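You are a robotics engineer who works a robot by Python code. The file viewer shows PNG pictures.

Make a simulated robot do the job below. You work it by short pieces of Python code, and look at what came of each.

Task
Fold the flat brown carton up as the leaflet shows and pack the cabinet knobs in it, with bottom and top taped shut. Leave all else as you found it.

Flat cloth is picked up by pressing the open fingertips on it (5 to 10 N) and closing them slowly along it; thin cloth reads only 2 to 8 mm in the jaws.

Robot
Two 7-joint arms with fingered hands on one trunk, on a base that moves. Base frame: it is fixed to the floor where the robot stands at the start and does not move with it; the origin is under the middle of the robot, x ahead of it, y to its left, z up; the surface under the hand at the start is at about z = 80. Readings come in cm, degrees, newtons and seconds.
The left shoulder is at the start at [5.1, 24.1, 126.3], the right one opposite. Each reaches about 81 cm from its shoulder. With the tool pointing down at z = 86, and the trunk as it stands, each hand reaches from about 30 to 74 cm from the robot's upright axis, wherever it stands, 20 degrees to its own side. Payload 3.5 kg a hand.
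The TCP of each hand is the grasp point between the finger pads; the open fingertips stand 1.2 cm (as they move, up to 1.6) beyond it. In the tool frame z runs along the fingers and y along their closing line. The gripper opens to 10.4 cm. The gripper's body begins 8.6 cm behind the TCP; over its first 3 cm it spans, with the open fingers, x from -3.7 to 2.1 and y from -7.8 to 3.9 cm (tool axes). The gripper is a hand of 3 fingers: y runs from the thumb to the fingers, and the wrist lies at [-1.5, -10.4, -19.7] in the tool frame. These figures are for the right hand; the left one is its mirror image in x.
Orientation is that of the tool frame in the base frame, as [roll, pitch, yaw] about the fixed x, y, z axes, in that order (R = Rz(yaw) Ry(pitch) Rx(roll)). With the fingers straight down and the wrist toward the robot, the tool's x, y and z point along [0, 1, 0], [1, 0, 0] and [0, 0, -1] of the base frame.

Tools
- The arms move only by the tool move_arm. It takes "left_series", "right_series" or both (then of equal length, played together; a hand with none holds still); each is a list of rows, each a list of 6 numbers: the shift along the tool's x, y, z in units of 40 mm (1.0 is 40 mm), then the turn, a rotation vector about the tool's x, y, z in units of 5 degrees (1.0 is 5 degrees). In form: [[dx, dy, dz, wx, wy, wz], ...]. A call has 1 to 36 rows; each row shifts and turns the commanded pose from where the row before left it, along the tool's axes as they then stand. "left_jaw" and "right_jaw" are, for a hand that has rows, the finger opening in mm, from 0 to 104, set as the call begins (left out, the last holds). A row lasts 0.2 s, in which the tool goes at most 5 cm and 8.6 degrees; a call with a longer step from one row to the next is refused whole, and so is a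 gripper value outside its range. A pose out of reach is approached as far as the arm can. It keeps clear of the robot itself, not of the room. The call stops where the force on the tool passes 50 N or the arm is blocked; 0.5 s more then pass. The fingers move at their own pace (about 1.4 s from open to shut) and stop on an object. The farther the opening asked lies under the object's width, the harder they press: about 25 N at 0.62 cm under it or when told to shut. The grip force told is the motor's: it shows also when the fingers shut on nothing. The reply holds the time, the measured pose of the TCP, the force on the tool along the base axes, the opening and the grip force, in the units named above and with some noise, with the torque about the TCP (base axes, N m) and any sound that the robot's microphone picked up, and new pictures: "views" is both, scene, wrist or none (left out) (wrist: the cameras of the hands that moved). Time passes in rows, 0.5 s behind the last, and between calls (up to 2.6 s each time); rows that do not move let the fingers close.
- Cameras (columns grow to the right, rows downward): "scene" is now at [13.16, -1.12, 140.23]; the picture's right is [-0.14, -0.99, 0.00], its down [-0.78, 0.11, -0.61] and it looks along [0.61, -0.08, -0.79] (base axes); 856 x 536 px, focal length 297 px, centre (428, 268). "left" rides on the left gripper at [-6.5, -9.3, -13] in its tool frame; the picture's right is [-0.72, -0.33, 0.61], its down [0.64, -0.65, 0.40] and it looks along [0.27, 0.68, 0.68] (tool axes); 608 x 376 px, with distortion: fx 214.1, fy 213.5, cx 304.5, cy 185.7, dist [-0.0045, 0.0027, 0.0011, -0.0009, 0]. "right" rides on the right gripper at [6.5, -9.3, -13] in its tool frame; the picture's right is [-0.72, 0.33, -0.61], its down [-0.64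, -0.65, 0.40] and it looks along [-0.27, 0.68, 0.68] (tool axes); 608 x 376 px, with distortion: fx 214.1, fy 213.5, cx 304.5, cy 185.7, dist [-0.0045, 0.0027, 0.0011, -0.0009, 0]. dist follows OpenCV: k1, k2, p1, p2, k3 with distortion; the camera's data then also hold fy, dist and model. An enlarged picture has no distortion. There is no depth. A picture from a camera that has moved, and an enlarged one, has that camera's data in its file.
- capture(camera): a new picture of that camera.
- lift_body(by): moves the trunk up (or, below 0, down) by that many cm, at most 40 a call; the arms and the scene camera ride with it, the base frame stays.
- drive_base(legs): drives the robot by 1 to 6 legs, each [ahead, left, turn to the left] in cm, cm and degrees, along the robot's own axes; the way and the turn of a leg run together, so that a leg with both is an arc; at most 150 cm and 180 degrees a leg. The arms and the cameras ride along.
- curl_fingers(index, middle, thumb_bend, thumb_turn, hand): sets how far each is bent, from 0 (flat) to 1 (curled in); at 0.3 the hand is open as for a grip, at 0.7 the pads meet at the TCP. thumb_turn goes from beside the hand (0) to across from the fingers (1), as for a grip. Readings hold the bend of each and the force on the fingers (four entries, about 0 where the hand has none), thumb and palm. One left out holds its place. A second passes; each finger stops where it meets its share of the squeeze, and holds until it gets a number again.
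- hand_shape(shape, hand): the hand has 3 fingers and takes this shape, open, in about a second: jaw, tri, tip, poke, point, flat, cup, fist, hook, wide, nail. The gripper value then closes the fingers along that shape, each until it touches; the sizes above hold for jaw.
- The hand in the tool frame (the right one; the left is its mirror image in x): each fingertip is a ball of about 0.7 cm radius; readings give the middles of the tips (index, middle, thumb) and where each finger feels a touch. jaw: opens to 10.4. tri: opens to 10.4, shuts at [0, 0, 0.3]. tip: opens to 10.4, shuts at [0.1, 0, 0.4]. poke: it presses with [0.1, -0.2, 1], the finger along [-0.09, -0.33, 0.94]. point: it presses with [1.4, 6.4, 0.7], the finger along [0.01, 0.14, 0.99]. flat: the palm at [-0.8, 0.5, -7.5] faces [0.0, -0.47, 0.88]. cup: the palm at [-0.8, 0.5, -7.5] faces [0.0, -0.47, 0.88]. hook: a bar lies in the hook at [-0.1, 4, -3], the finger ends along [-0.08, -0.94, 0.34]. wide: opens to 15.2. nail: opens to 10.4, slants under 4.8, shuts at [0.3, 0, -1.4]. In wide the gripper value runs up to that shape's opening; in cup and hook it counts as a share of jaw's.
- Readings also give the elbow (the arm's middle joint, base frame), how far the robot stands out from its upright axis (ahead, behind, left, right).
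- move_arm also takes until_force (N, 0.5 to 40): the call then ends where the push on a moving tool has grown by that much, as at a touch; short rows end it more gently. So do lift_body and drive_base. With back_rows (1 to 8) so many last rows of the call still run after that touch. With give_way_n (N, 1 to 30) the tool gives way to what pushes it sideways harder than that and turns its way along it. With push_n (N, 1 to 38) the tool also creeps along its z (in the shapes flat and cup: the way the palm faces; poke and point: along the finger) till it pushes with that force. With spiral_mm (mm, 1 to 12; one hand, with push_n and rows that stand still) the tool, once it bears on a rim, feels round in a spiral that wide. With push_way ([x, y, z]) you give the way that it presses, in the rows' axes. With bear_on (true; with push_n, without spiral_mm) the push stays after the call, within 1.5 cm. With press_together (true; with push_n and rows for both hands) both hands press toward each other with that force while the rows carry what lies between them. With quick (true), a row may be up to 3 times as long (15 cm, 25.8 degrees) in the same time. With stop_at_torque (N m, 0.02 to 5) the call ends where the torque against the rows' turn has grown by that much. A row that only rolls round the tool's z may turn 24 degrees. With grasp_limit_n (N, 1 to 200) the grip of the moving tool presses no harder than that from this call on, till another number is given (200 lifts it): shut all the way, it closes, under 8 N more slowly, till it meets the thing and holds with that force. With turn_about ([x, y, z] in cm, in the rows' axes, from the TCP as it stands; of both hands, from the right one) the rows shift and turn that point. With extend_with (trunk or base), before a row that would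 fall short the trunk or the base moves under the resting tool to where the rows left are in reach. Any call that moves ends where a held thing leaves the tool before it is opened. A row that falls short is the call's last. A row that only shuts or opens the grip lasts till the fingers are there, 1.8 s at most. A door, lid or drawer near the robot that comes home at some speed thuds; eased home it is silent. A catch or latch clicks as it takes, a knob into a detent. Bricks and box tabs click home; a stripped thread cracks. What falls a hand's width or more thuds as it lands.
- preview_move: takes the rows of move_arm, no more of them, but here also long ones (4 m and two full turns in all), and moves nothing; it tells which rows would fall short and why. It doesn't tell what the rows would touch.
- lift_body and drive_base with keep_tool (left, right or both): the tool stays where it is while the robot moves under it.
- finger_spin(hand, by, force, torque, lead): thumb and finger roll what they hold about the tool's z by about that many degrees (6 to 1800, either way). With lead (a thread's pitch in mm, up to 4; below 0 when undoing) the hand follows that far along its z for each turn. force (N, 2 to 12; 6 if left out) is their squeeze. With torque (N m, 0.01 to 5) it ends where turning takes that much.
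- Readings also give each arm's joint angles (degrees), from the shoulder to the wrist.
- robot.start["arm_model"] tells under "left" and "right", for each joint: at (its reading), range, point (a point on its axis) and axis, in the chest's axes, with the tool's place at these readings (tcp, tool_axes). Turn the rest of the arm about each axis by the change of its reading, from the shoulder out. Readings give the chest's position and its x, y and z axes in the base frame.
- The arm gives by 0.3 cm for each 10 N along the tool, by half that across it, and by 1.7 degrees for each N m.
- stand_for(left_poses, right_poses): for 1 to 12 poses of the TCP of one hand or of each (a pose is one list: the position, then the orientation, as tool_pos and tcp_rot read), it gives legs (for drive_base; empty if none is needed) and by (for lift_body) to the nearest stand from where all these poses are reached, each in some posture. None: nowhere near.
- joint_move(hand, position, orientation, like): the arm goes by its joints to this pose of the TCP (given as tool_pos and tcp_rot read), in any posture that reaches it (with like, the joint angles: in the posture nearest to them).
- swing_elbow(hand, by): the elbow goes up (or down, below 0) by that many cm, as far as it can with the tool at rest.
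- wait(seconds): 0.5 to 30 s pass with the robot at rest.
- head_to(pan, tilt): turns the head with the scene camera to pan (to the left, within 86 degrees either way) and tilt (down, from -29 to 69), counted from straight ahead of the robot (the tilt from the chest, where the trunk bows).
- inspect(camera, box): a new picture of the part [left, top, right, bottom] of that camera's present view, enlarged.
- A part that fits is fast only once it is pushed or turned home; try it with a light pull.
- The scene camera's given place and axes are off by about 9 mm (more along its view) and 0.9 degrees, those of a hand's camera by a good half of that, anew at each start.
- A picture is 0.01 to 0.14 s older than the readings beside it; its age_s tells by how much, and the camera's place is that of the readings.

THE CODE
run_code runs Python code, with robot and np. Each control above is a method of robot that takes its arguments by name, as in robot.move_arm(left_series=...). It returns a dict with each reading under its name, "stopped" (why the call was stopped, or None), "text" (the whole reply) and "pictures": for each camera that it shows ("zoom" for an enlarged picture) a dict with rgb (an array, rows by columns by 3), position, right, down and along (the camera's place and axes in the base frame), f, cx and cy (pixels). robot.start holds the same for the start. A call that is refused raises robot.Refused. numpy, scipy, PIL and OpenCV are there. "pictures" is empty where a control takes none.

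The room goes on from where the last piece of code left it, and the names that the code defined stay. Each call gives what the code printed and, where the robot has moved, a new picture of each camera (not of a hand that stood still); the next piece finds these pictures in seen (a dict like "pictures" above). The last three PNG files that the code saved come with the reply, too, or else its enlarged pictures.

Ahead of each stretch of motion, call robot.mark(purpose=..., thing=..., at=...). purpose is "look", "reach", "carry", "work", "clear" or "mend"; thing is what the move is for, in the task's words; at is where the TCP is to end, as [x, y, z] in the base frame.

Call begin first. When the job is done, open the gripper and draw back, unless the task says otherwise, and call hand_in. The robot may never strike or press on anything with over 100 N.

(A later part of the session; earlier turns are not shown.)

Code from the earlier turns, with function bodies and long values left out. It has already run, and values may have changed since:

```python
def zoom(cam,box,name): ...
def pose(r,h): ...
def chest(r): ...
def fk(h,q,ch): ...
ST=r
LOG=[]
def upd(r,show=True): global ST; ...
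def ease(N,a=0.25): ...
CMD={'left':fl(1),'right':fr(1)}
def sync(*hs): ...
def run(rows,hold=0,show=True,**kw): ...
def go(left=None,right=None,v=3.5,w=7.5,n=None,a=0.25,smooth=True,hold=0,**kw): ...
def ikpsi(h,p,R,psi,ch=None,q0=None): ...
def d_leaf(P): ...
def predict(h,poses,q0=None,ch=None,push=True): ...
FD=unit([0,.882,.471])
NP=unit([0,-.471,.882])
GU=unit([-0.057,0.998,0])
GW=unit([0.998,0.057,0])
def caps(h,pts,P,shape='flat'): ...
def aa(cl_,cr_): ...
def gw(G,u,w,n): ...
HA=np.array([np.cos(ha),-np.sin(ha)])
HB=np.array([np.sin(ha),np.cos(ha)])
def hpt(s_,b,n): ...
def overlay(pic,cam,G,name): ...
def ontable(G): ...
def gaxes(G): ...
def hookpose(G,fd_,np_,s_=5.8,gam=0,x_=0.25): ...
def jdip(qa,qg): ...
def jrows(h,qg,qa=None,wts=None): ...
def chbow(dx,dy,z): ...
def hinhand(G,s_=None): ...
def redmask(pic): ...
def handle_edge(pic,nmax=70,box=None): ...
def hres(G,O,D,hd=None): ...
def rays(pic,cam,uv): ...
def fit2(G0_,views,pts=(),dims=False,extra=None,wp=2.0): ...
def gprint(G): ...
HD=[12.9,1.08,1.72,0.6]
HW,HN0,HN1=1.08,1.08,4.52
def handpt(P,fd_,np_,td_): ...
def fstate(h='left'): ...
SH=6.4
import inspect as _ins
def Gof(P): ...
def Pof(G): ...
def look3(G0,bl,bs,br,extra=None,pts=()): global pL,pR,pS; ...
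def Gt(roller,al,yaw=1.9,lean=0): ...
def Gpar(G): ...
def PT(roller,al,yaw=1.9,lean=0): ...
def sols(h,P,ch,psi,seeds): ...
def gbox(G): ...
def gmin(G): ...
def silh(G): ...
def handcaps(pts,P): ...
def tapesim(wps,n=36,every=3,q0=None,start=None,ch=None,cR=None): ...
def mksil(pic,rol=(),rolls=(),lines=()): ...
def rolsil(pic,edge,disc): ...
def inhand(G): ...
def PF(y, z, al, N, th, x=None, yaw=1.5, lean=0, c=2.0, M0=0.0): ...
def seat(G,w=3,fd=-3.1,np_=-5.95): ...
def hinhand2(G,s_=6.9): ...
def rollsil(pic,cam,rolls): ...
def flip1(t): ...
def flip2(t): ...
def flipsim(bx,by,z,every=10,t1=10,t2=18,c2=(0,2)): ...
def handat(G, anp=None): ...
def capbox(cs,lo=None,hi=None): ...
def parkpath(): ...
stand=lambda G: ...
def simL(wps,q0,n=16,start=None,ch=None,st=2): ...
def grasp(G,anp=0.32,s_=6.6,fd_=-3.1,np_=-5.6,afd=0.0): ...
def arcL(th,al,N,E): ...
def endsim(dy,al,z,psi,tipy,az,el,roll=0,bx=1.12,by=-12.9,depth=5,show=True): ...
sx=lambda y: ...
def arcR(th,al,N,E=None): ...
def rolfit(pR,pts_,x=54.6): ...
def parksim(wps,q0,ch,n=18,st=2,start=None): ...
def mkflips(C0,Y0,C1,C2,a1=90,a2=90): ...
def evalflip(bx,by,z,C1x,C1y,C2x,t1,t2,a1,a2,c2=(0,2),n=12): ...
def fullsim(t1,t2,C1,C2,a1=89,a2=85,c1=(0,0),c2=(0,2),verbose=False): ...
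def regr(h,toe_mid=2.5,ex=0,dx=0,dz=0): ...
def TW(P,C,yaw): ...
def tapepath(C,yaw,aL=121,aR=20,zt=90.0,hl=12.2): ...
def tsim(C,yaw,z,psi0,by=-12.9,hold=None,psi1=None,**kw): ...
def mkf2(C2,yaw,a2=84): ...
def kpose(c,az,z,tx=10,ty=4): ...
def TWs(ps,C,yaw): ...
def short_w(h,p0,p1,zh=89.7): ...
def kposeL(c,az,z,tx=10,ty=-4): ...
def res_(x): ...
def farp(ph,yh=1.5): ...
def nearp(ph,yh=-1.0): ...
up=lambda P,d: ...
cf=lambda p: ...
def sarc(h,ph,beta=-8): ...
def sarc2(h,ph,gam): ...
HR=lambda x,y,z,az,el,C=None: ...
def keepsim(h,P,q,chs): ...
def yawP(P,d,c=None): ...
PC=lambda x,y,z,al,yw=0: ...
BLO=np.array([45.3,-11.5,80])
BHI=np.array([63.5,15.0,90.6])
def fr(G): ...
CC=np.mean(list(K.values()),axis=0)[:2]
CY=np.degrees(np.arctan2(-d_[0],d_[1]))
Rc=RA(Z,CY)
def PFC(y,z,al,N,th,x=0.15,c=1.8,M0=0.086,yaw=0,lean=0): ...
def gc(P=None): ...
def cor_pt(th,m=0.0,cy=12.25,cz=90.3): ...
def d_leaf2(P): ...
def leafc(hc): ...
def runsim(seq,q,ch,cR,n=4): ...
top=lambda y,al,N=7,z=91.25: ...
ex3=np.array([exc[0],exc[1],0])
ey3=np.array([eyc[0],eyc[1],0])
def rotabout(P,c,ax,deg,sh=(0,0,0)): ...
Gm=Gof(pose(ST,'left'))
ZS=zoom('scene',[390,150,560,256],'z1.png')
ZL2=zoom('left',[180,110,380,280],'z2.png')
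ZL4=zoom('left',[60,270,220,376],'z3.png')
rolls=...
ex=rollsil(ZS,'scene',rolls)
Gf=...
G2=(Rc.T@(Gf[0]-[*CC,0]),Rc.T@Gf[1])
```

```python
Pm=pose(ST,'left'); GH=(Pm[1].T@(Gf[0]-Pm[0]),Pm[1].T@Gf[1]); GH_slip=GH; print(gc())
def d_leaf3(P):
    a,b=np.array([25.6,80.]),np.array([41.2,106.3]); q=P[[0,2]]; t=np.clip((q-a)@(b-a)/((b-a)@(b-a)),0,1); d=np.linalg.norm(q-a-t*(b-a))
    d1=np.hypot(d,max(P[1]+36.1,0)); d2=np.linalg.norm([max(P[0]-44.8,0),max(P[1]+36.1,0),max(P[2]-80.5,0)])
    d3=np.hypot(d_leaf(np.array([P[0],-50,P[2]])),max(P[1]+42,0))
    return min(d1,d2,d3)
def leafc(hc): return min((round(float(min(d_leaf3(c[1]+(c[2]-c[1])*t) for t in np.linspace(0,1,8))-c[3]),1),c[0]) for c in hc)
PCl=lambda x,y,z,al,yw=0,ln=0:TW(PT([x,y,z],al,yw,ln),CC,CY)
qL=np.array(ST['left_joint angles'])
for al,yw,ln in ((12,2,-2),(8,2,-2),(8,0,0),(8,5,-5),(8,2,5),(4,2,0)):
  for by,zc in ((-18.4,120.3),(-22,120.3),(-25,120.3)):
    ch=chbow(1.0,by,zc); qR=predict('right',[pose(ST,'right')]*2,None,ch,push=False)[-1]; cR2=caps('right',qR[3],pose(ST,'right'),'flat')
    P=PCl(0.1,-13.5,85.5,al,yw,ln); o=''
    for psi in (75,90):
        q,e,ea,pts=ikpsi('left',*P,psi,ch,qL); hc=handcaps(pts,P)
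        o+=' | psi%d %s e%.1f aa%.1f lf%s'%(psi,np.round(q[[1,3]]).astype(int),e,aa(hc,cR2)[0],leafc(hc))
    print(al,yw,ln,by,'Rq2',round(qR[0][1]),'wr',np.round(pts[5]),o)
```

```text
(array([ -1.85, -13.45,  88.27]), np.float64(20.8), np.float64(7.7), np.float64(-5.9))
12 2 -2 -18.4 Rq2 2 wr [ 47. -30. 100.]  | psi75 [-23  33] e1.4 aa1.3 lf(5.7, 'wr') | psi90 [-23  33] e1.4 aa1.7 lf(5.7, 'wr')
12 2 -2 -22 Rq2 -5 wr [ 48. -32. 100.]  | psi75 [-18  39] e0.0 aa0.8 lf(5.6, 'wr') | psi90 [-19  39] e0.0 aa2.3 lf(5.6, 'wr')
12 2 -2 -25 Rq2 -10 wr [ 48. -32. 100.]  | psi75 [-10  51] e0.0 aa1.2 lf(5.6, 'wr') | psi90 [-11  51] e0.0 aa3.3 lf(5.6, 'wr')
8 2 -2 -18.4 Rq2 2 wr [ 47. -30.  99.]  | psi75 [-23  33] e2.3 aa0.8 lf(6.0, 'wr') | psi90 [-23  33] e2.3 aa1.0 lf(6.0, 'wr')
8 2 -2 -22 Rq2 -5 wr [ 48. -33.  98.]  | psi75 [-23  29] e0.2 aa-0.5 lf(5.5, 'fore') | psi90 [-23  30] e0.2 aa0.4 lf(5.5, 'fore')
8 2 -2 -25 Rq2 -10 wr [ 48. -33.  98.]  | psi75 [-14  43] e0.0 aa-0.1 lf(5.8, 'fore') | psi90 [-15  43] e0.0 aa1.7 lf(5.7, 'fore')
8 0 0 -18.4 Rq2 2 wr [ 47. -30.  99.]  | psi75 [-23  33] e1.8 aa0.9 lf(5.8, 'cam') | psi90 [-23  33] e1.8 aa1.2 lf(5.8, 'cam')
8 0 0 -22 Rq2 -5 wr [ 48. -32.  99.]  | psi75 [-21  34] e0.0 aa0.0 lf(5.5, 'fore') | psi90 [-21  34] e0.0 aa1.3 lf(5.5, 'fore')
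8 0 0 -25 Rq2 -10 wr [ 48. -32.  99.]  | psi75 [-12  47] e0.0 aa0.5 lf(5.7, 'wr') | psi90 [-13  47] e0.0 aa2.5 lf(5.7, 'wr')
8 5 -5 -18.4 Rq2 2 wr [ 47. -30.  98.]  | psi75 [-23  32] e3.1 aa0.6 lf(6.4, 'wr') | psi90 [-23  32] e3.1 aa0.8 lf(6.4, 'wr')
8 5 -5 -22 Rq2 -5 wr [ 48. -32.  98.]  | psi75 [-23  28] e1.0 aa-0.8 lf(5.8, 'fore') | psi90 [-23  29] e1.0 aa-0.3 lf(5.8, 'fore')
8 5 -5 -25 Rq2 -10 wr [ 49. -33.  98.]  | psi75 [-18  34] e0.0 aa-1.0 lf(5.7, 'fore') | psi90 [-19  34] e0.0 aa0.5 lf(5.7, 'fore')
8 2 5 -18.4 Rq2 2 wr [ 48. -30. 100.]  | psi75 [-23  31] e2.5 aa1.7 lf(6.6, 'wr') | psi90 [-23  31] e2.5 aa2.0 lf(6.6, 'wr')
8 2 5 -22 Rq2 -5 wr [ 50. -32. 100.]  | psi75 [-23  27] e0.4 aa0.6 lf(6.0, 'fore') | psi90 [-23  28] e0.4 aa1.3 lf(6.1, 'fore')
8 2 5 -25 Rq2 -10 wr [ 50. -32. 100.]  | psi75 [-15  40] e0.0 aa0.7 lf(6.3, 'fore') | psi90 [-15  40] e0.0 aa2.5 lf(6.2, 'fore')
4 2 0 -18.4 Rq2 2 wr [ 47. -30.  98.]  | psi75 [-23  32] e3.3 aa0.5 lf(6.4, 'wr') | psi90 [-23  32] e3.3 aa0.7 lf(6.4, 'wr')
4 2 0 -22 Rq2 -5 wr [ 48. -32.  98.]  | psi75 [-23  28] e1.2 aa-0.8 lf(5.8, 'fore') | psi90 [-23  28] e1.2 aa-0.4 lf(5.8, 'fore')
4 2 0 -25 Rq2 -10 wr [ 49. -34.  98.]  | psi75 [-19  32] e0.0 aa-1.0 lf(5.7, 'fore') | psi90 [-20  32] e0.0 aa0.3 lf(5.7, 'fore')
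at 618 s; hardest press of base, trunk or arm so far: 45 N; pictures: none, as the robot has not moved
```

```python
sync('left'); P1=PCl(0.0,-14.0,88.9,19.5,1.5,-1.5)
cR=caps('right',fk('right',np.array(ST['right_joint angles']),chest(ST))[2],pose(ST,'right'),'flat')
Pm1=(CMD['left'][0]-ey3*0.55,CMD['left'][1])
q=runsim([CMD['left'],Pm1,P1],np.array(ST['left_joint angles']),chest(ST),cR)
robot.mark(purpose='mend',thing='tape gun, squared up at the right wall',at=[float(x) for x in P1[0]])
r=go(left=[Pm1,P1],v=0.8,w=1.8,show=False); print(gc(),ST['left_ft_force'],ST['left_moment'],ST['left_joint angles'],ST.get('heard')); fstate()
r=upd(robot.drive_base(legs=[[0,-6.0,0]],keep_tool='both')); print(gc()); fstate()
```

```text
[ -1.85 -14.    88.27] 20.8 [ 74 -20 -89  44   1 -61 117] psi 73 elb [ 33.  -8. 109.] wr [ 46. -32. 104.] lw 28.9 aa 3.5 elb wr leaf (2.6, 'wr') 
    [  0.  -14.   88.9] 19.5 [ 76 -17 -87  48   8 -57 109] psi 73 elb [ 34.  -6. 110.] wr [ 48. -30. 105.] lw 28.9 aa 4.8 elb wr leaf (4.1, 'wr') 
(array([ -0.03, -13.91,  88.88]), np.float64(19.5), np.float64(1.9), np.float64(-1.6)) [0.1, -0.4, -3.6] [-0.57, -0.19, -0.02] [75.1, -17.3, -86.4, 47.2, 7.1, -56.9, 109.1] None
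bend [0.95, 0.98, 0.85, 0.05] fd [-3.2 -3.3 -0.5] np [-4.  -4.3 -7.6] x [-0.57  1.01 -7.37] ff [12.6, 18.6, 0.1, 0.1, 16.9, 10.1]
  touch fd,np,x [[-3.3, -4.4, -0.63], [-3.5, -4.6, 0.9], [-4.7, -5.5, -4.27]]
t 621.6 stopped: None
  L [64.96, -36.03, 92.74] [159.1, 26.1, 96.3] F [-0.1, -0.2, -3.9] M [-0.58, -0.23, 0.03] gap 6.63 grip 28.9 ff [12.5, 18.7, 0.0, 0.0, 17.0, 10.2] 
     q [74.8, -5.1, -86.3, 64.2, 7.2, -61.7, 109.4] elb [35.3, -4.94, 108.68]
  R [42.78, -4.22, 84.51] [154.4, -0.2, 121.8] F [0.0, -2.4, 14.6] M [0.71, -0.97, -0.15] gap 9.63 grip 0.0 ff [5.2, 8.7, 0.1, 0.0, 0.0, 0.0] 
     q [28.1, -8.1, -68.0, 91.4, -25.5, -58.5, 46.9] elb [19.05, -40.92, 92.71]
  chest [5.68, -23.72, 120.29] [0.9915, 0.0017, -0.1298] out [65.9, 24.0, 29.7, 30.1] base [0.81, -23.84, -0.1]
  >> left_touch: [[-0.72, -0.84, -5.4], [0.89, -0.91, -5.78], [-4.34, -1.56, -7.08]]
  >> right_touch: [[1.17, 9.32, -1.93], [-1.14, 10.35, -1.49], -]
  >> hardest press of base, trunk or arm so far: 45 N
  >> stops so far: 1
  >> cut short: leg 1
(array([ -0.17, -13.72,  88.9 ]), np.float64(19.5), np.float64(2.0), np.float64(-1.6))
bend [0.95, 0.98, 0.85, 0.05] fd [-3.2 -3.3 -0.6] np [-4.  -4.3 -7.5] x [-0.57  1.01 -7.45] ff [12.5, 18.7, 0.0, 0.0, 17.0, 10.2]
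  touch fd,np,x [[-3.3, -4.4, -0.72], [-3.5, -4.7, 0.89], [-4.7, -5.5, -4.34]]
at 622 s; hardest press of base, trunk or arm so far: 45 N; pictures: scene, right, left
```

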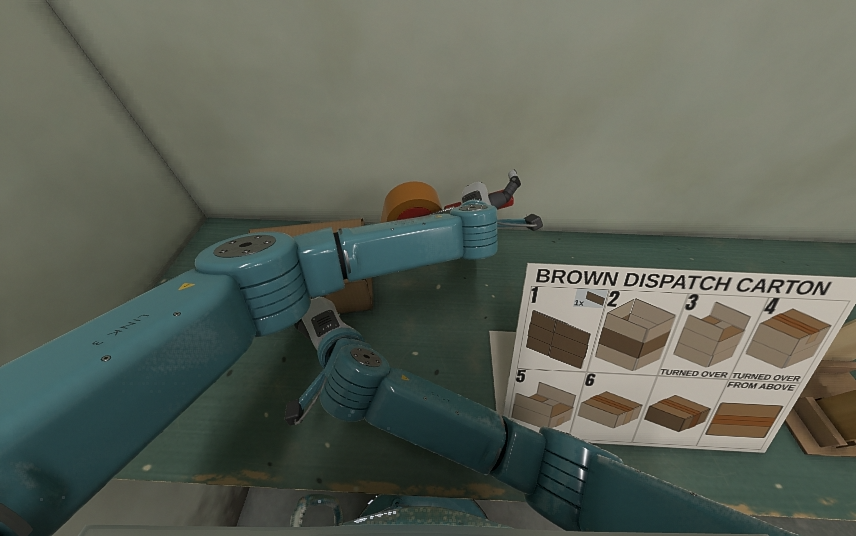

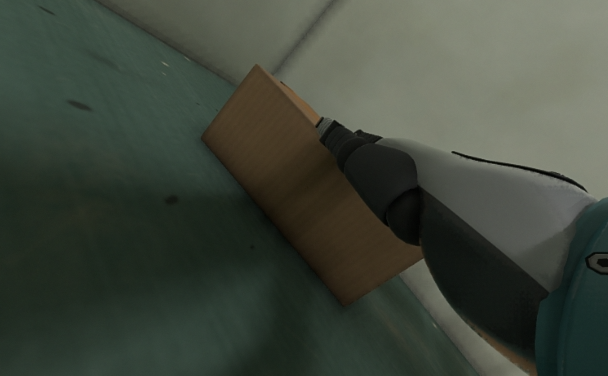

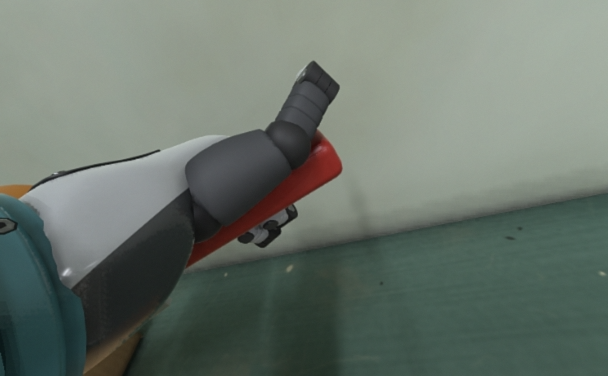

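```python
sync('left'); P1=PCl(0.0,-14.05,88.7,9.5,1.5,-1.5)
cR=caps('right',fk('right',np.array(ST['right_joint angles']),chest(ST))[2],pose(ST,'right'),'flat')
q=runsim([CMD['left'],P1,PCl(0,-13.4,88.7,9.5,1.5,-1.5),PCl(0,-13.4,85.2,9.5,1.5,-1.5)],np.array(ST['left_joint angles']),chest(ST),cR)
robot.mark(purpose='work',thing='tape tail down the right wall',at=[float(x) for x in P1[0]])
r=go(left=[P1],v=1.2,w=2.0,hold=1); print(gc()); fstate()
ZL4=zoom('left',[60,270,220,376],'z3.png')
ZL2=zoom('left',[180,110,380,280],'z2.png')
ZS=zoom('scene',[340,160,540,285],'z1.png')
```

```text
[  0.   -14.05  88.7 ] 9.5 [ 74 -14 -90  48   9 -59 103] psi 75 elb [ 34. -10. 109.] wr [ 48. -33. 102.] lw 33.8 aa 2.1 elb wr leaf (4.1, 'wr') 
    [  0.  -13.4  88.7] 9.5 [ 74 -12 -90  51   9 -60 103] psi 75 elb [ 34.  -9. 108.] wr [ 48. -32. 102.] lw 33.8 aa 2.5 elb wr leaf (4.2, 'wr') 
    [  0.  -13.4  85.2] 9.5 [ 70 -15 -92  43   6 -54 106] psi 75 elb [ 33. -10. 107.] wr [ 48. -32.  99.] lw 33.8 aa 0.3 elb wr leaf (5.9, 'fore') 
t 623.5 stopped: None
  L [65.17, -36.72, 88.26] [160.2, 16.0, 96.7] F [1.0, -0.4, -4.4] M [-0.55, -0.19, 0.01] gap 6.63 grip 29.2 ff [12.6, 18.6, 0.1, 0.1, 17.0, 10.1] 
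     q [73.2, -14.1, -89.0, 48.0, 8.6, -59.3, 102.1] elb [33.6, -9.88, 108.55]
  R [42.76, -4.23, 84.47] [154.5, -0.1, 121.8] F [0.8, -1.2, 14.0] M [0.64, -0.98, -0.19] gap 9.63 grip 0.2 ff [4.0, 9.6, 0.0, 0.0, 0.0, 0.0] 
     q [28.1, -8.1, -68.0, 91.4, -25.5, -58.5, 46.9] elb [19.05, -40.92, 92.71]
  chest [5.69, -23.72, 120.29] [0.9915, 0.0017, -0.1298] out [66.2, 24.0, 30.4, 30.1] base [0.81, -23.84, -0.1]
  >> left_touch: [[-0.66, -0.77, -5.38], [0.93, -0.89, -5.79], [-4.34, -1.47, -7.13]]
  >> right_touch: [[1.07, 9.41, -2.09], [-1.12, 10.37, -1.43], -]
  >> left joints allow a turn about the tool's z of: [90.0, -10.0]
  >> hardest press of base, trunk or arm so far: 45 N
  >> stops so far: 1
(array([ -0.09, -14.15,  88.88]), np.float64(9.3), np.float64(1.7), np.float64(-1.6))
bend [0.95, 0.98, 0.85, 0.05] fd [-3.2 -3.3 -0.6] np [-4.  -4.3 -7.5] x [-0.57  1.01 -7.45] ff [12.6, 18.6, 0.1, 0.1, 17.0, 10.1]
  touch fd,np,x [[-3.2, -4.4, -0.66], [-3.5, -4.7, 0.93], [-4.7, -5.6, -4.34]]
at 624 s; hardest press of base, trunk or arm so far: 45 N; pictures: scene, left, z3.png, z2.png, z1.png
```

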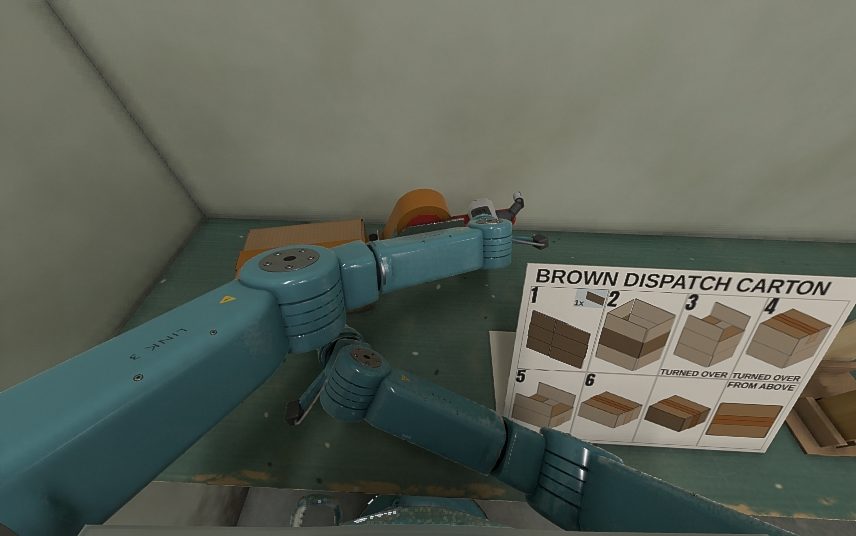

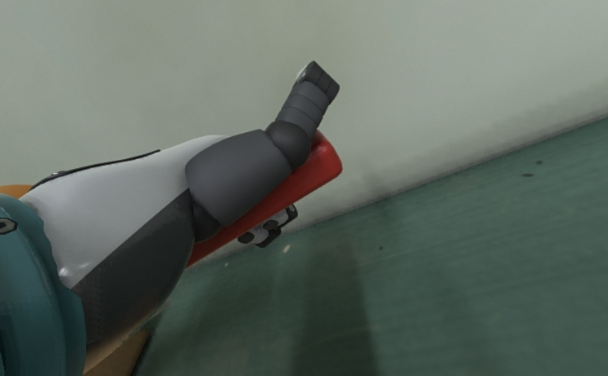

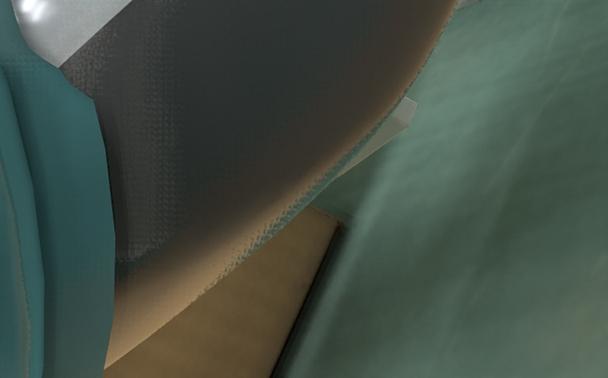

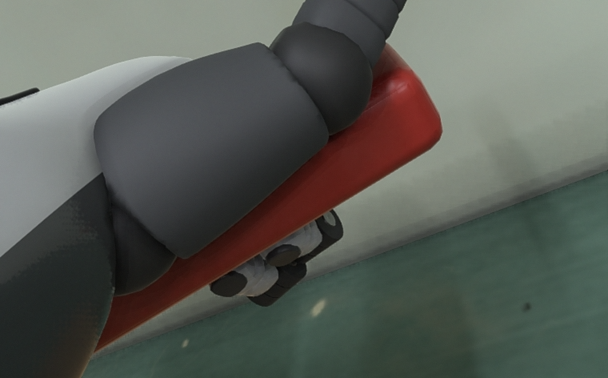

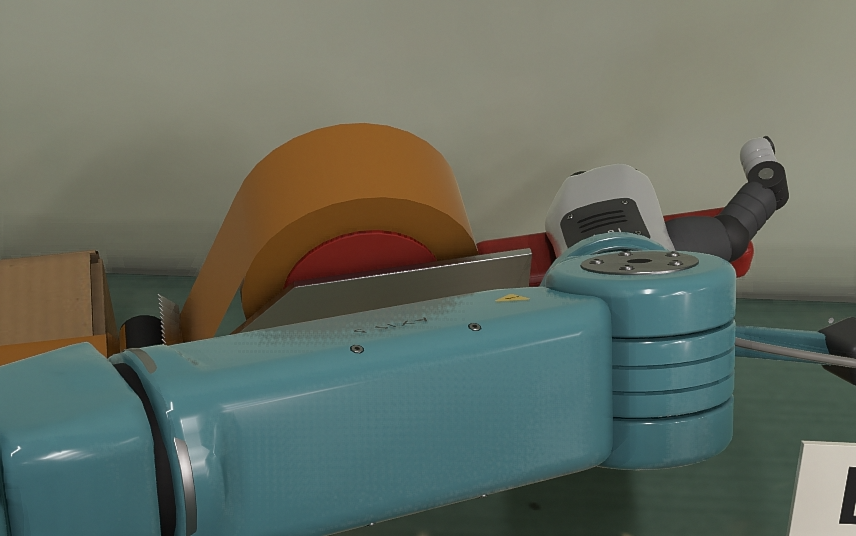

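```python
Gm=Gof(pose(ST,'left'))
ZA=zoom('scene',[335,205,425,261],'z2.png')
rolls=[((360,123),5.5),((290,143),5.5),((425,140),5.5),((455,183),5.5),((375,197),.5),((295,218),.5),((250,270),.5),((440,215),.5)]
ex=rollsil(ZS,'scene',rolls)
Gf=fit2(Gm,[(ZS,'scene',[660,190,780,290]),(ZL2,'left',None)],pts=[(ZS,'scene',(531,254),(18.67,5.91,0)),(ZS,'scene',(293,289),(5.73,4.97,0)),(ZS,'scene',(158,294),(1.37,2.5,5.6)),(ZL4,'left',(411,125),(18.11,.34,0))],extra=lambda G:np.array(ex(G))*2)
G2=(Rc.T@(Gf[0]-[*CC,0]),Rc.T@Gf[1]); print(Gpar(G2),np.round(ex(Gf),2))
overlay(ZS,'scene',Gf,'z1.png'); overlay(ZA,'scene',Gf,'z2.png'); overlay(ZL2,'left',Gf,'z3.png')
```

```text
n [43, 70] rms [0.18, 0.05] dims 
(array([  0.31, -13.99,  89.61]), np.float64(7.3), np.float64(0.8), np.float64(-2.1)) [-0.05 -0.25  0.08  0.06  0.05  0.11 -0.13 -0.12]
at 624 s; hardest press of base, trunk or arm so far: 45 N; pictures: z1.png, z2.png, z3.png
```

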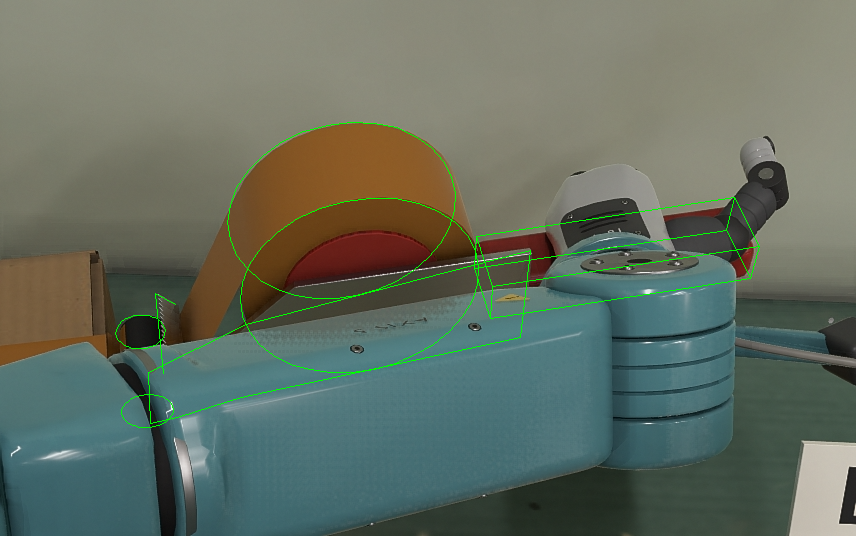

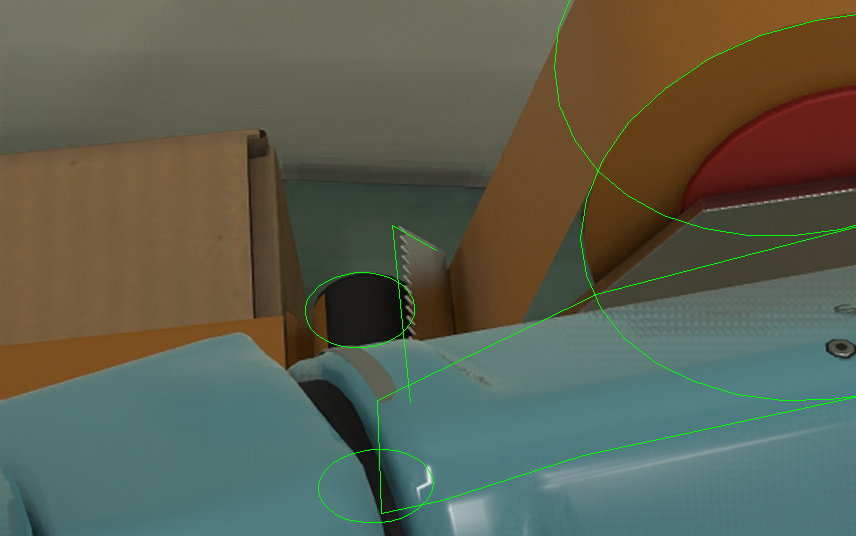

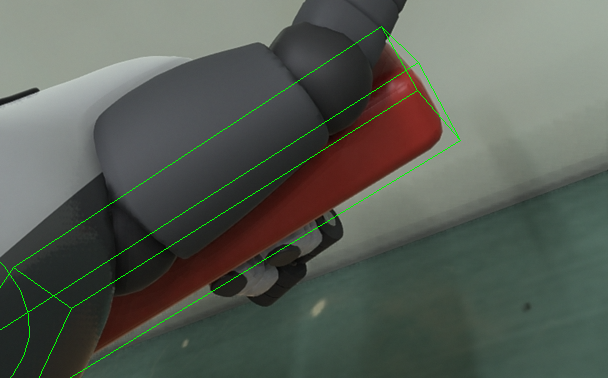

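```python
Pm=pose(ST,'left'); GH=(Pm[1].T@(Gf[0]-Pm[0]),Pm[1].T@Gf[1]); sync('left')
Rt=CMD['left'][1]; pw=[float(x) for x in Rt.T@ey3]
d1=Rt.T@(np.array([0,0,-0.7])+ey3*0.45-ex3*0.2)/4/2
r=run({'left':[list(map(float,d1))+[0,0,0]]*2},show=False); print(gc(),ST['left_ft_force'],ST['left_moment'])
r=run({'left':[[0]*6]*6},push_n=4.5,push_way=pw)
print(gc()); fstate()
ZA=zoom('scene',[335,205,425,261],'z1.png'); overlay(ZA,'scene',Gof(pose(ST,'left')),'z1.png')
```

```text
(array([  0.05, -13.5 ,  88.82]), np.float64(7.4), np.float64(0.7), np.float64(-2.3)) [-0.3, 0.2, -3.6] [-0.53, -0.23, -0.01]
t 625.9 stopped: None
  L [64.65, -36.08, 87.59] [160.3, 15.9, 96.7] F [0.1, -4.9, -4.0] M [-0.36, -0.14, 0.11] gap 6.66 grip 30.0 ff [12.5, 19.3, 0.0, 0.1, 18.8, 9.1] 
     q [72.3, -12.3, -89.3, 50.8, 7.6, -60.3, 102.7] elb [33.86, -8.81, 107.66]
  R [42.75, -4.24, 84.5] [154.5, 0.0, 121.9] F [0.9, -1.6, 13.3] M [0.62, -0.92, -0.18] gap 9.58 grip 0.0 ff [5.0, 8.3, 0.0, 0.0, 0.1, 0.0] 
     q [28.1, -8.2, -68.0, 91.4, -25.4, -58.6, 46.8] elb [19.05, -40.92, 92.71]
  chest [5.69, -23.77, 120.29] [0.9915, 0.0017, -0.1299] out [65.8, 24.0, 30.2, 30.1] base [0.81, -23.84, -0.1]
  >> left_mean force: [0.73, -3.31, -3.39]
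  >> left_touch: [[-0.69, -0.82, -5.41], [0.88, -0.91, -5.85], [-4.28, -1.58, -7.06]]
  >> right_mean force: [0.96, -1.77, 13.52]
  >> right_touch: [[1.32, 9.37, -1.99], [-1.17, 10.36, -1.47], -]
  >> left joints allow a turn about the tool's z of: [90.0, -20.0]
  >> heard: rip
  >> hardest press of base, trunk or arm so far: 45 N
  >> stops so far: 1
(array([ -0.07, -13.27,  88.99]), np.float64(7.2), np.float64(0.7), np.float64(-2.0))
bend [0.95, 0.98, 0.85, 0.05] fd [-3.2 -3.3 -0.5] np [-4.  -4.3 -7.6] x [-0.57  1.01 -7.39] ff [12.5, 19.3, 0.0, 0.1, 18.8, 9.1]
  touch fd,np,x [[-3.3, -4.4, -0.69], [-3.6, -4.7, 0.88], [-4.7, -5.5, -4.28]]
at 626 s; hardest press of base, trunk or arm so far: 45 N; pictures: scene, left, z1.png
```

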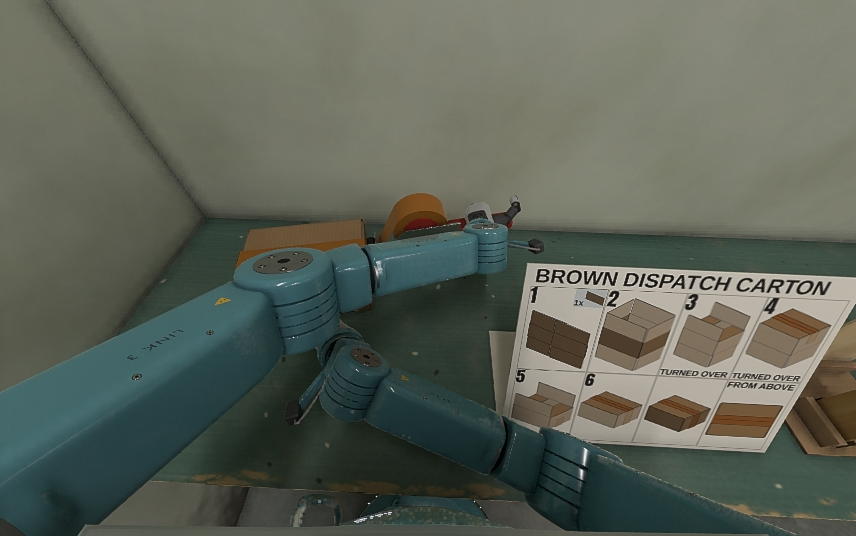

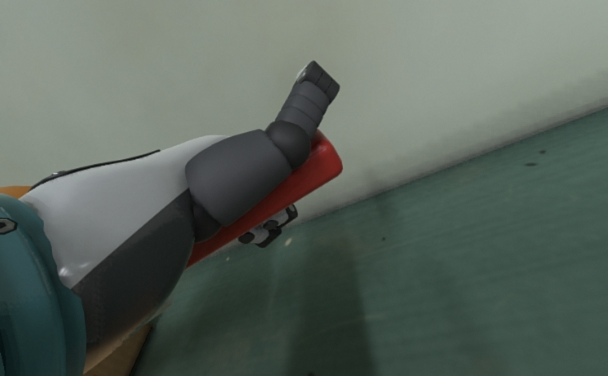

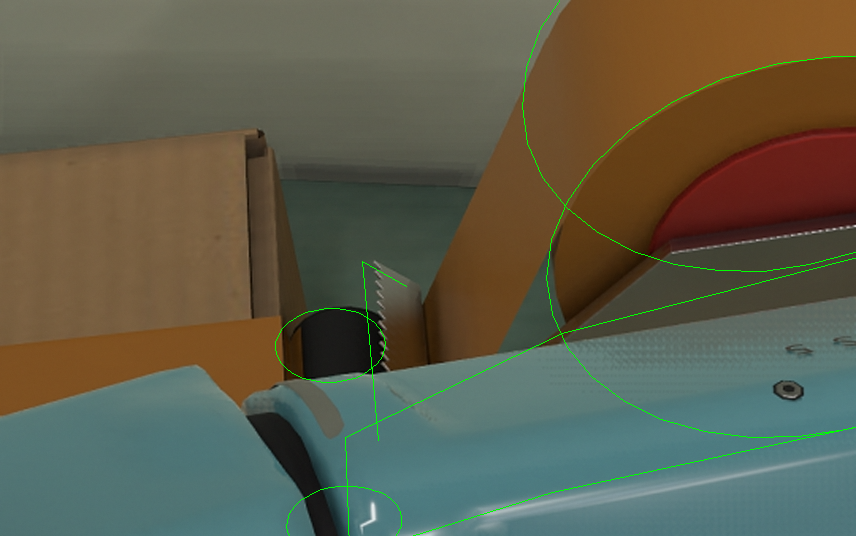

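```python
Rt=CMD['left'][1]; pw=[float(x) for x in Rt.T@ey3]
sv=np.diff(np.r_[0,ease(9)]); rows=[list(map(float,Rt.T@np.array([0,0,-3.9*s_])/4))+[0,0,0] for s_ in sv]
r=run({'left':rows+[[0]*6]*2},push_n=4.5,push_way=pw)
print(gc()); fstate()
ZA=zoom('scene',[335,205,425,261],'z1.png'); overlay(ZA,'scene',Gof(pose(ST,'left')),'z1.png')
```

```text
t 628.5 stopped: None
  L [64.65, -36.07, 83.73] [160.3, 15.9, 96.7] F [0.6, -3.5, -3.5] M [-0.37, -0.13, 0.03] gap 6.66 grip 30.0 ff [12.5, 19.2, 0.0, 0.0, 18.5, 9.1] 
     q [68.5, -15.6, -90.4, 41.7, 3.7, -54.2, 105.3] elb [32.06, -10.51, 106.32]
  R [42.74, -4.24, 84.48] [154.5, 0.0, 121.9] F [-0.6, -2.1, 12.7] M [0.61, -0.9, -0.07] gap 9.58 grip 0.0 ff [4.3, 8.7, 0.0, 0.1, 0.0, 0.0] 
     q [28.1, -8.2, -68.1, 91.4, -25.4, -58.6, 46.8] elb [19.13, -40.66, 92.79]
  chest [5.68, -23.77, 120.29] [0.9915, 0.0018, -0.1298] out [65.7, 24.0, 30.4, 30.1] base [0.81, -23.84, -0.1]
  >> left_mean force: [0.53, -4.86, -3.72]
  >> left_touch: [[-0.63, -0.78, -5.42], [0.85, -0.85, -5.77], [-4.33, -1.53, -7.09]]
  >> right_mean force: [0.81, -1.26, 13.04]
  >> right_touch: [[1.18, 9.42, -2.05], [-1.05, 10.39, -1.68], -]
  >> left joints allow a turn about the tool's z of: [80.0, -10.0]
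  >> heard: rip, snap, rip
  >> hardest press of base, trunk or arm so far: 45 N
  >> stops so far: 1
(array([ -0.07, -13.26,  85.13]), np.float64(7.2), np.float64(0.7), np.float64(-2.0))
bend [0.95, 0.98, 0.85, 0.05] fd [-3.2 -3.3 -0.5] np [-4.  -4.3 -7.6] x [-0.57  1.01 -7.39] ff [12.5, 19.2, 0.0, 0.0, 18.5, 9.1]
  touch fd,np,x [[-3.2, -4.4, -0.63], [-3.5, -4.7, 0.85], [-4.7, -5.5, -4.33]]
at 629 s; hardest press of base, trunk or arm so far: 45 N; pictures: scene, left, z1.png
```

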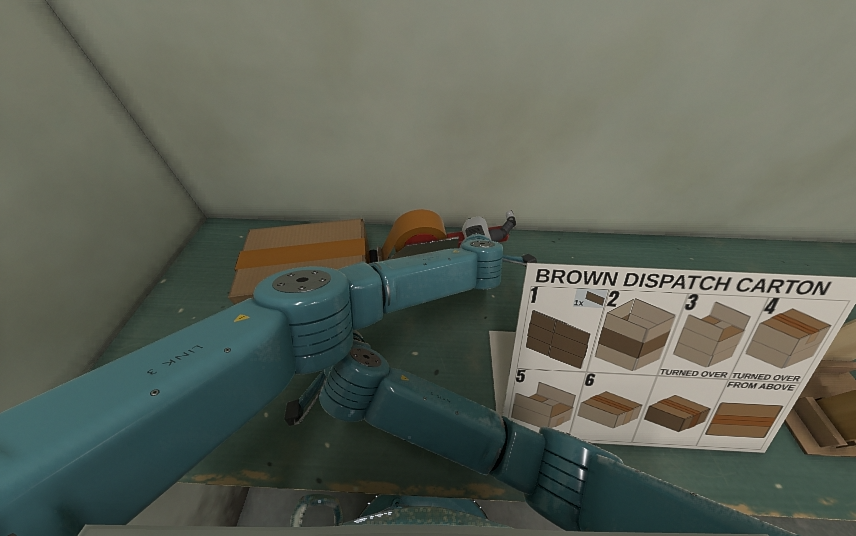

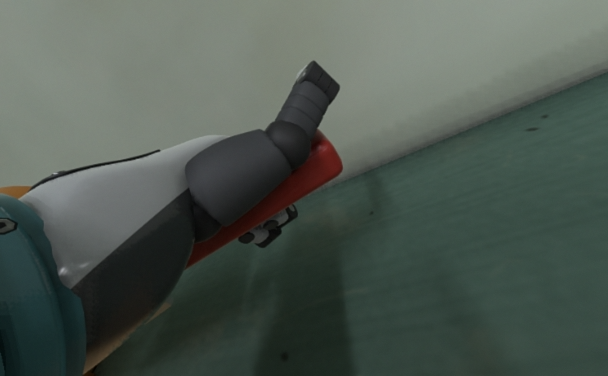

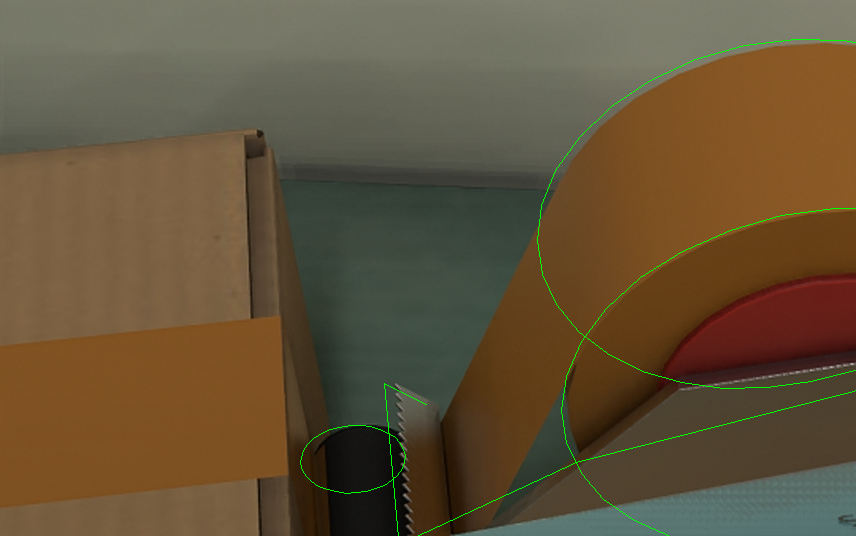

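```python
ZA=zoom('scene',[345,225,405,285],'z1.png')
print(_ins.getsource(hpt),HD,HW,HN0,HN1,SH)
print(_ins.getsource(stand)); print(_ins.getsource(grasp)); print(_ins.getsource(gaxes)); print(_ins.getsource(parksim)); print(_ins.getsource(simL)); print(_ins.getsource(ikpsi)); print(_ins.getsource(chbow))
```

```text
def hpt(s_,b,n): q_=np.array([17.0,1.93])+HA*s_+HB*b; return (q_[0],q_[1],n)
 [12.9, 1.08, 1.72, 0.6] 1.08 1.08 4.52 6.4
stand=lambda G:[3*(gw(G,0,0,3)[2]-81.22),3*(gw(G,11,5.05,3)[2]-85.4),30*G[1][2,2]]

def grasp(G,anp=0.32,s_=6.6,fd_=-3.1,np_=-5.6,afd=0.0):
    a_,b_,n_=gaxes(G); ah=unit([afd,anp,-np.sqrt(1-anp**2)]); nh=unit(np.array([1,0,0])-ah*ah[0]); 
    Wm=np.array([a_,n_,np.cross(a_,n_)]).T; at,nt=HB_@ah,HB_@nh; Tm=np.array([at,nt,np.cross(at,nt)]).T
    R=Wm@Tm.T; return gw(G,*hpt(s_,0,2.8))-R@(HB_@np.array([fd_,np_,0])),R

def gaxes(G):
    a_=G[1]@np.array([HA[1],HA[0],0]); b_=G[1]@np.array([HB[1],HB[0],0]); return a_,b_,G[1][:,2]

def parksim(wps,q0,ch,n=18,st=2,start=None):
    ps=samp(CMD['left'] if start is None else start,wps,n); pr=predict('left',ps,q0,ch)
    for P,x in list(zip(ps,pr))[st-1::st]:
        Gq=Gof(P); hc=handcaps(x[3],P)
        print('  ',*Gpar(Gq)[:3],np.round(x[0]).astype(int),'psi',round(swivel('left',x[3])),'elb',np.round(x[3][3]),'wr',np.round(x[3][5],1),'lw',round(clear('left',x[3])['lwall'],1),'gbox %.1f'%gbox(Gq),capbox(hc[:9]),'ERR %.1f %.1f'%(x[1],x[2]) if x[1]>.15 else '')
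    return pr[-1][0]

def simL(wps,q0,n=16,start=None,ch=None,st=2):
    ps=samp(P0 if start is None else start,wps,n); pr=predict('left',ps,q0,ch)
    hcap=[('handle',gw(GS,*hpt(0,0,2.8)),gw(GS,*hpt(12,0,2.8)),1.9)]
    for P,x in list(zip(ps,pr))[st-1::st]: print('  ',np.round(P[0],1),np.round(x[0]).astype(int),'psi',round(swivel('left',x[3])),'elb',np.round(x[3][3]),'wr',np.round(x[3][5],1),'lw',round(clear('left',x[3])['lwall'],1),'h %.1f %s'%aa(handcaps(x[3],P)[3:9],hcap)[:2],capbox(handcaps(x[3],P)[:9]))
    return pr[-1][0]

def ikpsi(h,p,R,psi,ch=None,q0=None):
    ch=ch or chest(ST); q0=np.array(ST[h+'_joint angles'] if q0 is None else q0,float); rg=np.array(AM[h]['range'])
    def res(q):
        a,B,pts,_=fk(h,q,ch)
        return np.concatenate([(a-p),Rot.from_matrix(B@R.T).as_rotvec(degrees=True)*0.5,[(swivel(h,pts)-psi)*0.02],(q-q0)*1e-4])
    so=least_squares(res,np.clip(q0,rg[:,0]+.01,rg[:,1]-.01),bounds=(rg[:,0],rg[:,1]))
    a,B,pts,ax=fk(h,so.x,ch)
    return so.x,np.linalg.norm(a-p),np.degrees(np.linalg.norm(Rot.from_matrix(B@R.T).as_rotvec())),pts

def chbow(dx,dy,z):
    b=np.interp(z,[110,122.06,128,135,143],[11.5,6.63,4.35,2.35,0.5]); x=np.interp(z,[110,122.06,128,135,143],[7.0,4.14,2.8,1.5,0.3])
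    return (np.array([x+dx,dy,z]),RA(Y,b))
at 629 s; hardest press of base, trunk or arm so far: 45 N; pictures: z1.png
```

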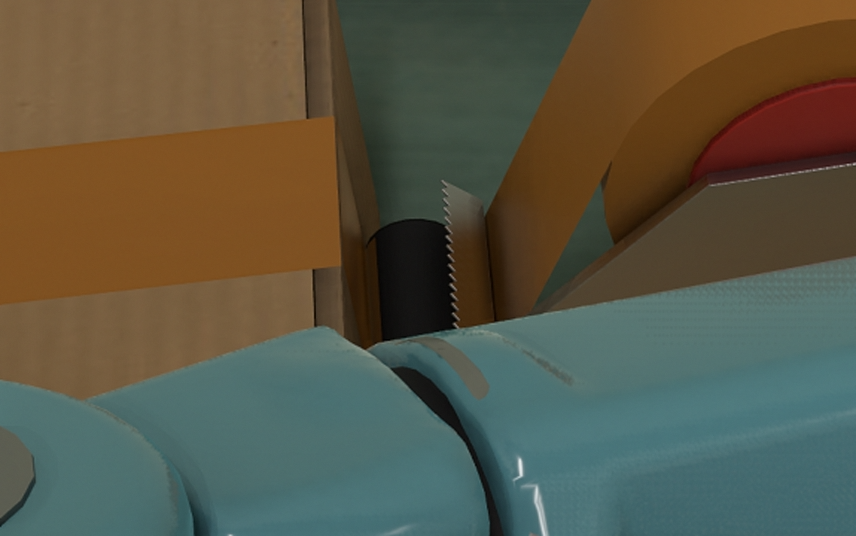

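```python
print(HA,HB,GU,GW); print(BLO,BHI)
def Ghome(dx=0,dy=0,daz=0):
    az=np.radians(93+daz); u=np.array([np.cos(az),np.sin(az),0]); w=np.array([np.sin(az),-np.cos(az),0]); M=np.array([w,u,[0,0,1]]).T
    c0=np.array([33.07,4.36,80])+np.array([np.cos(np.radians(93)),np.sin(np.radians(93)),0])*14+np.array([np.sin(np.radians(93)),-np.cos(np.radians(93)),0])*3
    return (c0+[dx,dy,0]-u*14-w*3,M)
print(gw(Ghome(),11,5.05,3),gw(Ghome(),*hpt(12.9,0,2.8)))
def pinch(G,s_,phi,n=2.7,back=0):
    a_,b_,n_=gaxes(G); f=np.radians(phi); z=-(np.cos(f)*n_+np.sin(f)*a_); R=np.array([np.cross(b_,z),b_,z]).T
    return (gw(G,*hpt(s_,0,n))-R@np.array([-0.1,0,0.35+back]),R)
def cartd(P):
    q=cf(P) if 0 else Rc.T@(P-[*CC,0]); return np.linalg.norm([max(abs(q[0])-8.8,0),max(abs(q[1])-12.25,0),max(q[2]-90.5,0)])
def cartc(cs): return min((round(float(min(cartd(c[1]+(c[2]-c[1])*t) for t in np.linspace(0,1,6))-c[3]),1),c[0]) for c in cs)
def guncaps(G): return [('roller',gw(G,0,0,0),gw(G,0,0,5.7),1.25),('plate',gw(G,0,0,0.2),gw(G,18,0.3,0.2),0.4),('plate2',gw(G,1,3,0.2),gw(G,18,5.5,0.2),0.4),('handle',gw(G,*hpt(0,0,2.8)),gw(G,*hpt(12.9,0,2.8)),1.7)]+[('roll',gw(G,11+5.2*np.cos(t),5.05+5.2*np.sin(t),.7),gw(G,11+5.2*np.cos(t),5.05+5.2*np.sin(t),5.3),.3) for t in np.linspace(0,2*np.pi,12,endpoint=False)]
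for R0,yw in (((27,-2),-70),((26,-3),-60),((26,0),-80)):
  Gs=Gt([*R0,81.22],135.5,yw); print(R0,yw,'gun-carton',cartc(guncaps(Gs)))
  for by in (-23.8,-17,-12):
    ch=chbow(0.8,by,120.3); P=Pof(Gs); o=''
    for psi in (5,25):
        q,e,ea,pts=ikpsi('left',*P,psi,ch,[10,10,10,100,100,-60,30]); o+=' | %s e%.1f elb%s'%(np.round(q).astype(int),e,np.round(pts[3]))
    print('  L',by,o,'wr',np.round(pts[5]),cartc(handcaps(pts,P)[:9]))
    for phi in (-25,-40):
        o=''
        for G in (Gs,Ghome(0,-1.5,0)):
            P=pinch(G,4.5,phi); q,e,ea,pts=ikpsi('right',*P,35,ch,[30,10,-60,100,0,-60,0]); o+=' | %s e%.1f elb%s wr%s'%(np.round(q).astype(int),e,np.round(pts[3]),np.round(pts[5]))
        print('     R',phi,o)
```

```text
[ 1.   -0.08] [0.08 1.  ] [-0.06  1.    0.  ] [1.   0.06 0.  ]
[ 45.3 -11.5  80. ] [63.5 15.  90.6]
[37.54 15.61 83.  ] [32.45 34.23 82.8 ]
(27, -2) -70 gun-carton (3.3, 'roll')
  L -23.8  | [  23   11   22   68  126 -113   57] e0.0 elb[18.  7. 92.] | [  20   21    6   68  139 -105   49] e0.0 elb[16. 11. 93.] wr [43. 18. 88.] (-1.2, 'hand')
     R -25  | [ 40  -3 -71  80  14 -13 151] e0.0 elb[ 24. -43.  95.] wr[ 35. -18.  95.] | [ 46 -23 -90  69   0 -53 103] e14.3 elb[ 24. -33.  99.] wr[25. -5. 98.]
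     R -40  | [ 24 -11 -59  76 -19  -5 172] e0.0 elb[ 17. -40.  93.] wr[ 31. -16.  92.] | [ 44 -23 -90  66  -6 -43 113] e12.3 elb[ 23. -33.  99.] wr[25. -6. 96.]
  L -17  | [  19    7   13   76  125 -104   54] e0.0 elb[16. 11. 91.] | [ 18  18  -3  76 139 -95  45] e0.0 elb[15. 16. 92.] wr [43. 18. 88.] (-1.2, 'hand')
     R -25  | [ 35   8 -66  93  32 -15 133] e0.0 elb[ 22. -43.  94.] wr[ 35. -18.  95.] | [ 47 -23 -90  70   1 -59 102] e8.8 elb[ 24. -27. 100.] wr[25.  1. 99.]
     R -40  | [ 23   2 -61  90 -12  -7 172] e0.0 elb[ 17. -40.  91.] wr[ 31. -16.  92.] | [ 44 -23 -90  66  -5 -48 112] e6.4 elb[ 23. -27.  99.] wr[25.  1. 96.]
  L -12  | [ 17   5   6  79 125 -97  51] e0.0 elb[15. 15. 91.] | [ 17  17 -10  79 139 -87  42] e0.0 elb[15. 20. 92.] wr [43. 18. 88.] (-1.2, 'hand')
     R -25  | [ 30  15 -60 100  47 -17 117] e0.0 elb[ 20. -41.  93.] wr[ 35. -18.  95.] | [ 47 -23 -90  72   2 -64 101] e5.0 elb[ 24. -22. 100.] wr[25.  6. 99.]
     R -40  | [ 23  11 -60  98  -8  -7 172] e0.0 elb[ 17. -40.  91.] wr[ 31. -16.  91.] | [ 44 -23 -90  67  -4 -52 110] e2.3 elb[ 23. -22.  99.] wr[25.  6. 97.]
(26, -3) -60 gun-carton (4.8, 'roll')
  L -23.8  | [  15    9   28   78  126 -108   57] e0.0 elb[14.  6. 91.] | [ 11  20  13  78 139 -98  48] e0.0 elb[12. 11. 92.] wr [38. 20. 88.] (2.0, 'hand')
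     R -25  | [ 41  -6 -70  75  69 -14  96] e0.0 elb[ 25. -42.  96.] wr[ 37. -17.  95.] | [ 46 -23 -90  69   0 -53 103] e14.3 elb[ 24. -33.  99.] wr[25. -5. 98.]
     R -40  | [ 33  -8 -69  74  -6  -1 172] e0.0 elb[ 21. -41.  94.] wr[ 33. -16.  92.] | [ 44 -23 -90  66  -6 -43 113] e12.3 elb[ 23. -33.  99.] wr[25. -6. 96.]
  L -17  | [ 11   5  19  86 125 -98  53] e0.0 elb[12. 11. 90.] | [  8  18   4  86 138 -88  44] e0.0 elb[10. 16. 91.] wr [38. 20. 88.] (2.0, 'hand')
     R -25  | [ 36   6 -65  89  70 -19  94] e0.0 elb[ 23. -41.  94.] wr[ 37. -17.  95.] | [ 47 -23 -90  70   1 -59 102] e8.8 elb[ 24. -27. 100.] wr[25.  1. 99.]
     R -40  | [ 33   5 -70  88  -1  -3 172] e0.0 elb[ 21. -41.  93.] wr[ 33. -16.  91.] | [ 44 -23 -90  66  -5 -48 112] e6.4 elb[ 23. -27.  99.] wr[25.  1. 96.]
  L -12  | [  8   4  11  89 124 -91  49] e0.0 elb[11. 15. 90.] | [  7  17  -4  89 139 -80  39] e0.0 elb[10. 21. 91.] wr [38. 20. 88.] (2.0, 'hand')
     R -25  | [ 32  13 -59  96  76 -23  88] e0.0 elb[ 21. -40.  93.] wr[ 37. -17.  95.] | [ 47 -23 -90  72   2 -64 101] e5.0 elb[ 24. -22. 100.] wr[25.  6. 99.]
     R -40  | [ 29  13 -66  96  63  -4 107] e0.0 elb[ 20. -40.  93.] wr[ 33. -16.  91.] | [ 44 -23 -90  67  -4 -52 110] e2.3 elb[ 23. -22.  99.] wr[25.  6. 97.]
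(26, 0) -80 gun-carton (3.7, 'plate2')
  L -23.8  | [  25   18    7   63  135 -115   55] e0.0 elb[19. 10. 94.] | [  25   21    2   62  140 -113   52] e0.0 elb[19. 11. 94.] wr [45. 17. 88.] (-2.9, 'hand')
     R -25  | [ 31  -5 -67  85 -16 -21 172] e0.0 elb[ 20. -42.  93.] wr[ 31. -17.  95.] | [ 46 -23 -90  69   0 -53 103] e14.3 elb[ 24. -33.  99.] wr[25. -5. 98.]
     R -40  | [ 36  -7 -82  78 118  33  55] e0.0 elb[ 22. -41.  94.] wr[ 28. -14.  91.] | [ 44 -23 -90  66  -6 -43 113] e12.3 elb[ 23. -33.  99.] wr[25. -6. 96.]
  L -17  | [  23    7   11   70  126 -111   57] e0.0 elb[18. 11. 92.] | [  23   18   -6   70  139 -103   48] e0.0 elb[18. 16. 93.] wr [45. 17. 88.] (-2.9, 'hand')
     R -25  | [ 30   8 -67  98 -11 -22 172] e0.0 elb[ 20. -42.  93.] wr[ 31. -17.  95.] | [ 47 -23 -90  70   1 -59 102] e8.8 elb[ 24. -27. 100.] wr[25.  1. 99.]
     R -40  | [ 11  -5 -52  93 -28 -10 172] e0.0 elb[ 11. -36.  90.] wr[ 28. -14.  92.] | [ 44 -23 -90  66  -5 -48 112] e6.4 elb[ 23. -27.  99.] wr[25.  1. 96.]
  L -12  | [  22    5    4   73  125 -105   54] e0.0 elb[18. 15. 92.] | [ 23  16 -13  73 139 -96  45] e0.0 elb[18. 20. 93.] wr [45. 17. 88.] (-2.9, 'hand')
     R -25  | [ 29  16 -65 105  -6 -20 169] e0.0 elb[ 19. -42.  93.] wr[ 31. -17.  95.] | [ 47 -23 -90  72   2 -64 101] e5.0 elb[ 24. -22. 100.] wr[25.  6. 99.]
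     R -40  | [ 11   5 -52 101 -22 -11 172] e0.0 elb[ 11. -36.  90.] wr[ 28. -14.  92.] | [ 44 -23 -90  67  -4 -52 110] e2.3 elb[ 23. -22.  99.] wr[25.  6. 97.]
at 629 s; hardest press of base, trunk or arm so far: 45 N; pictures: none, as the robot has not moved
```

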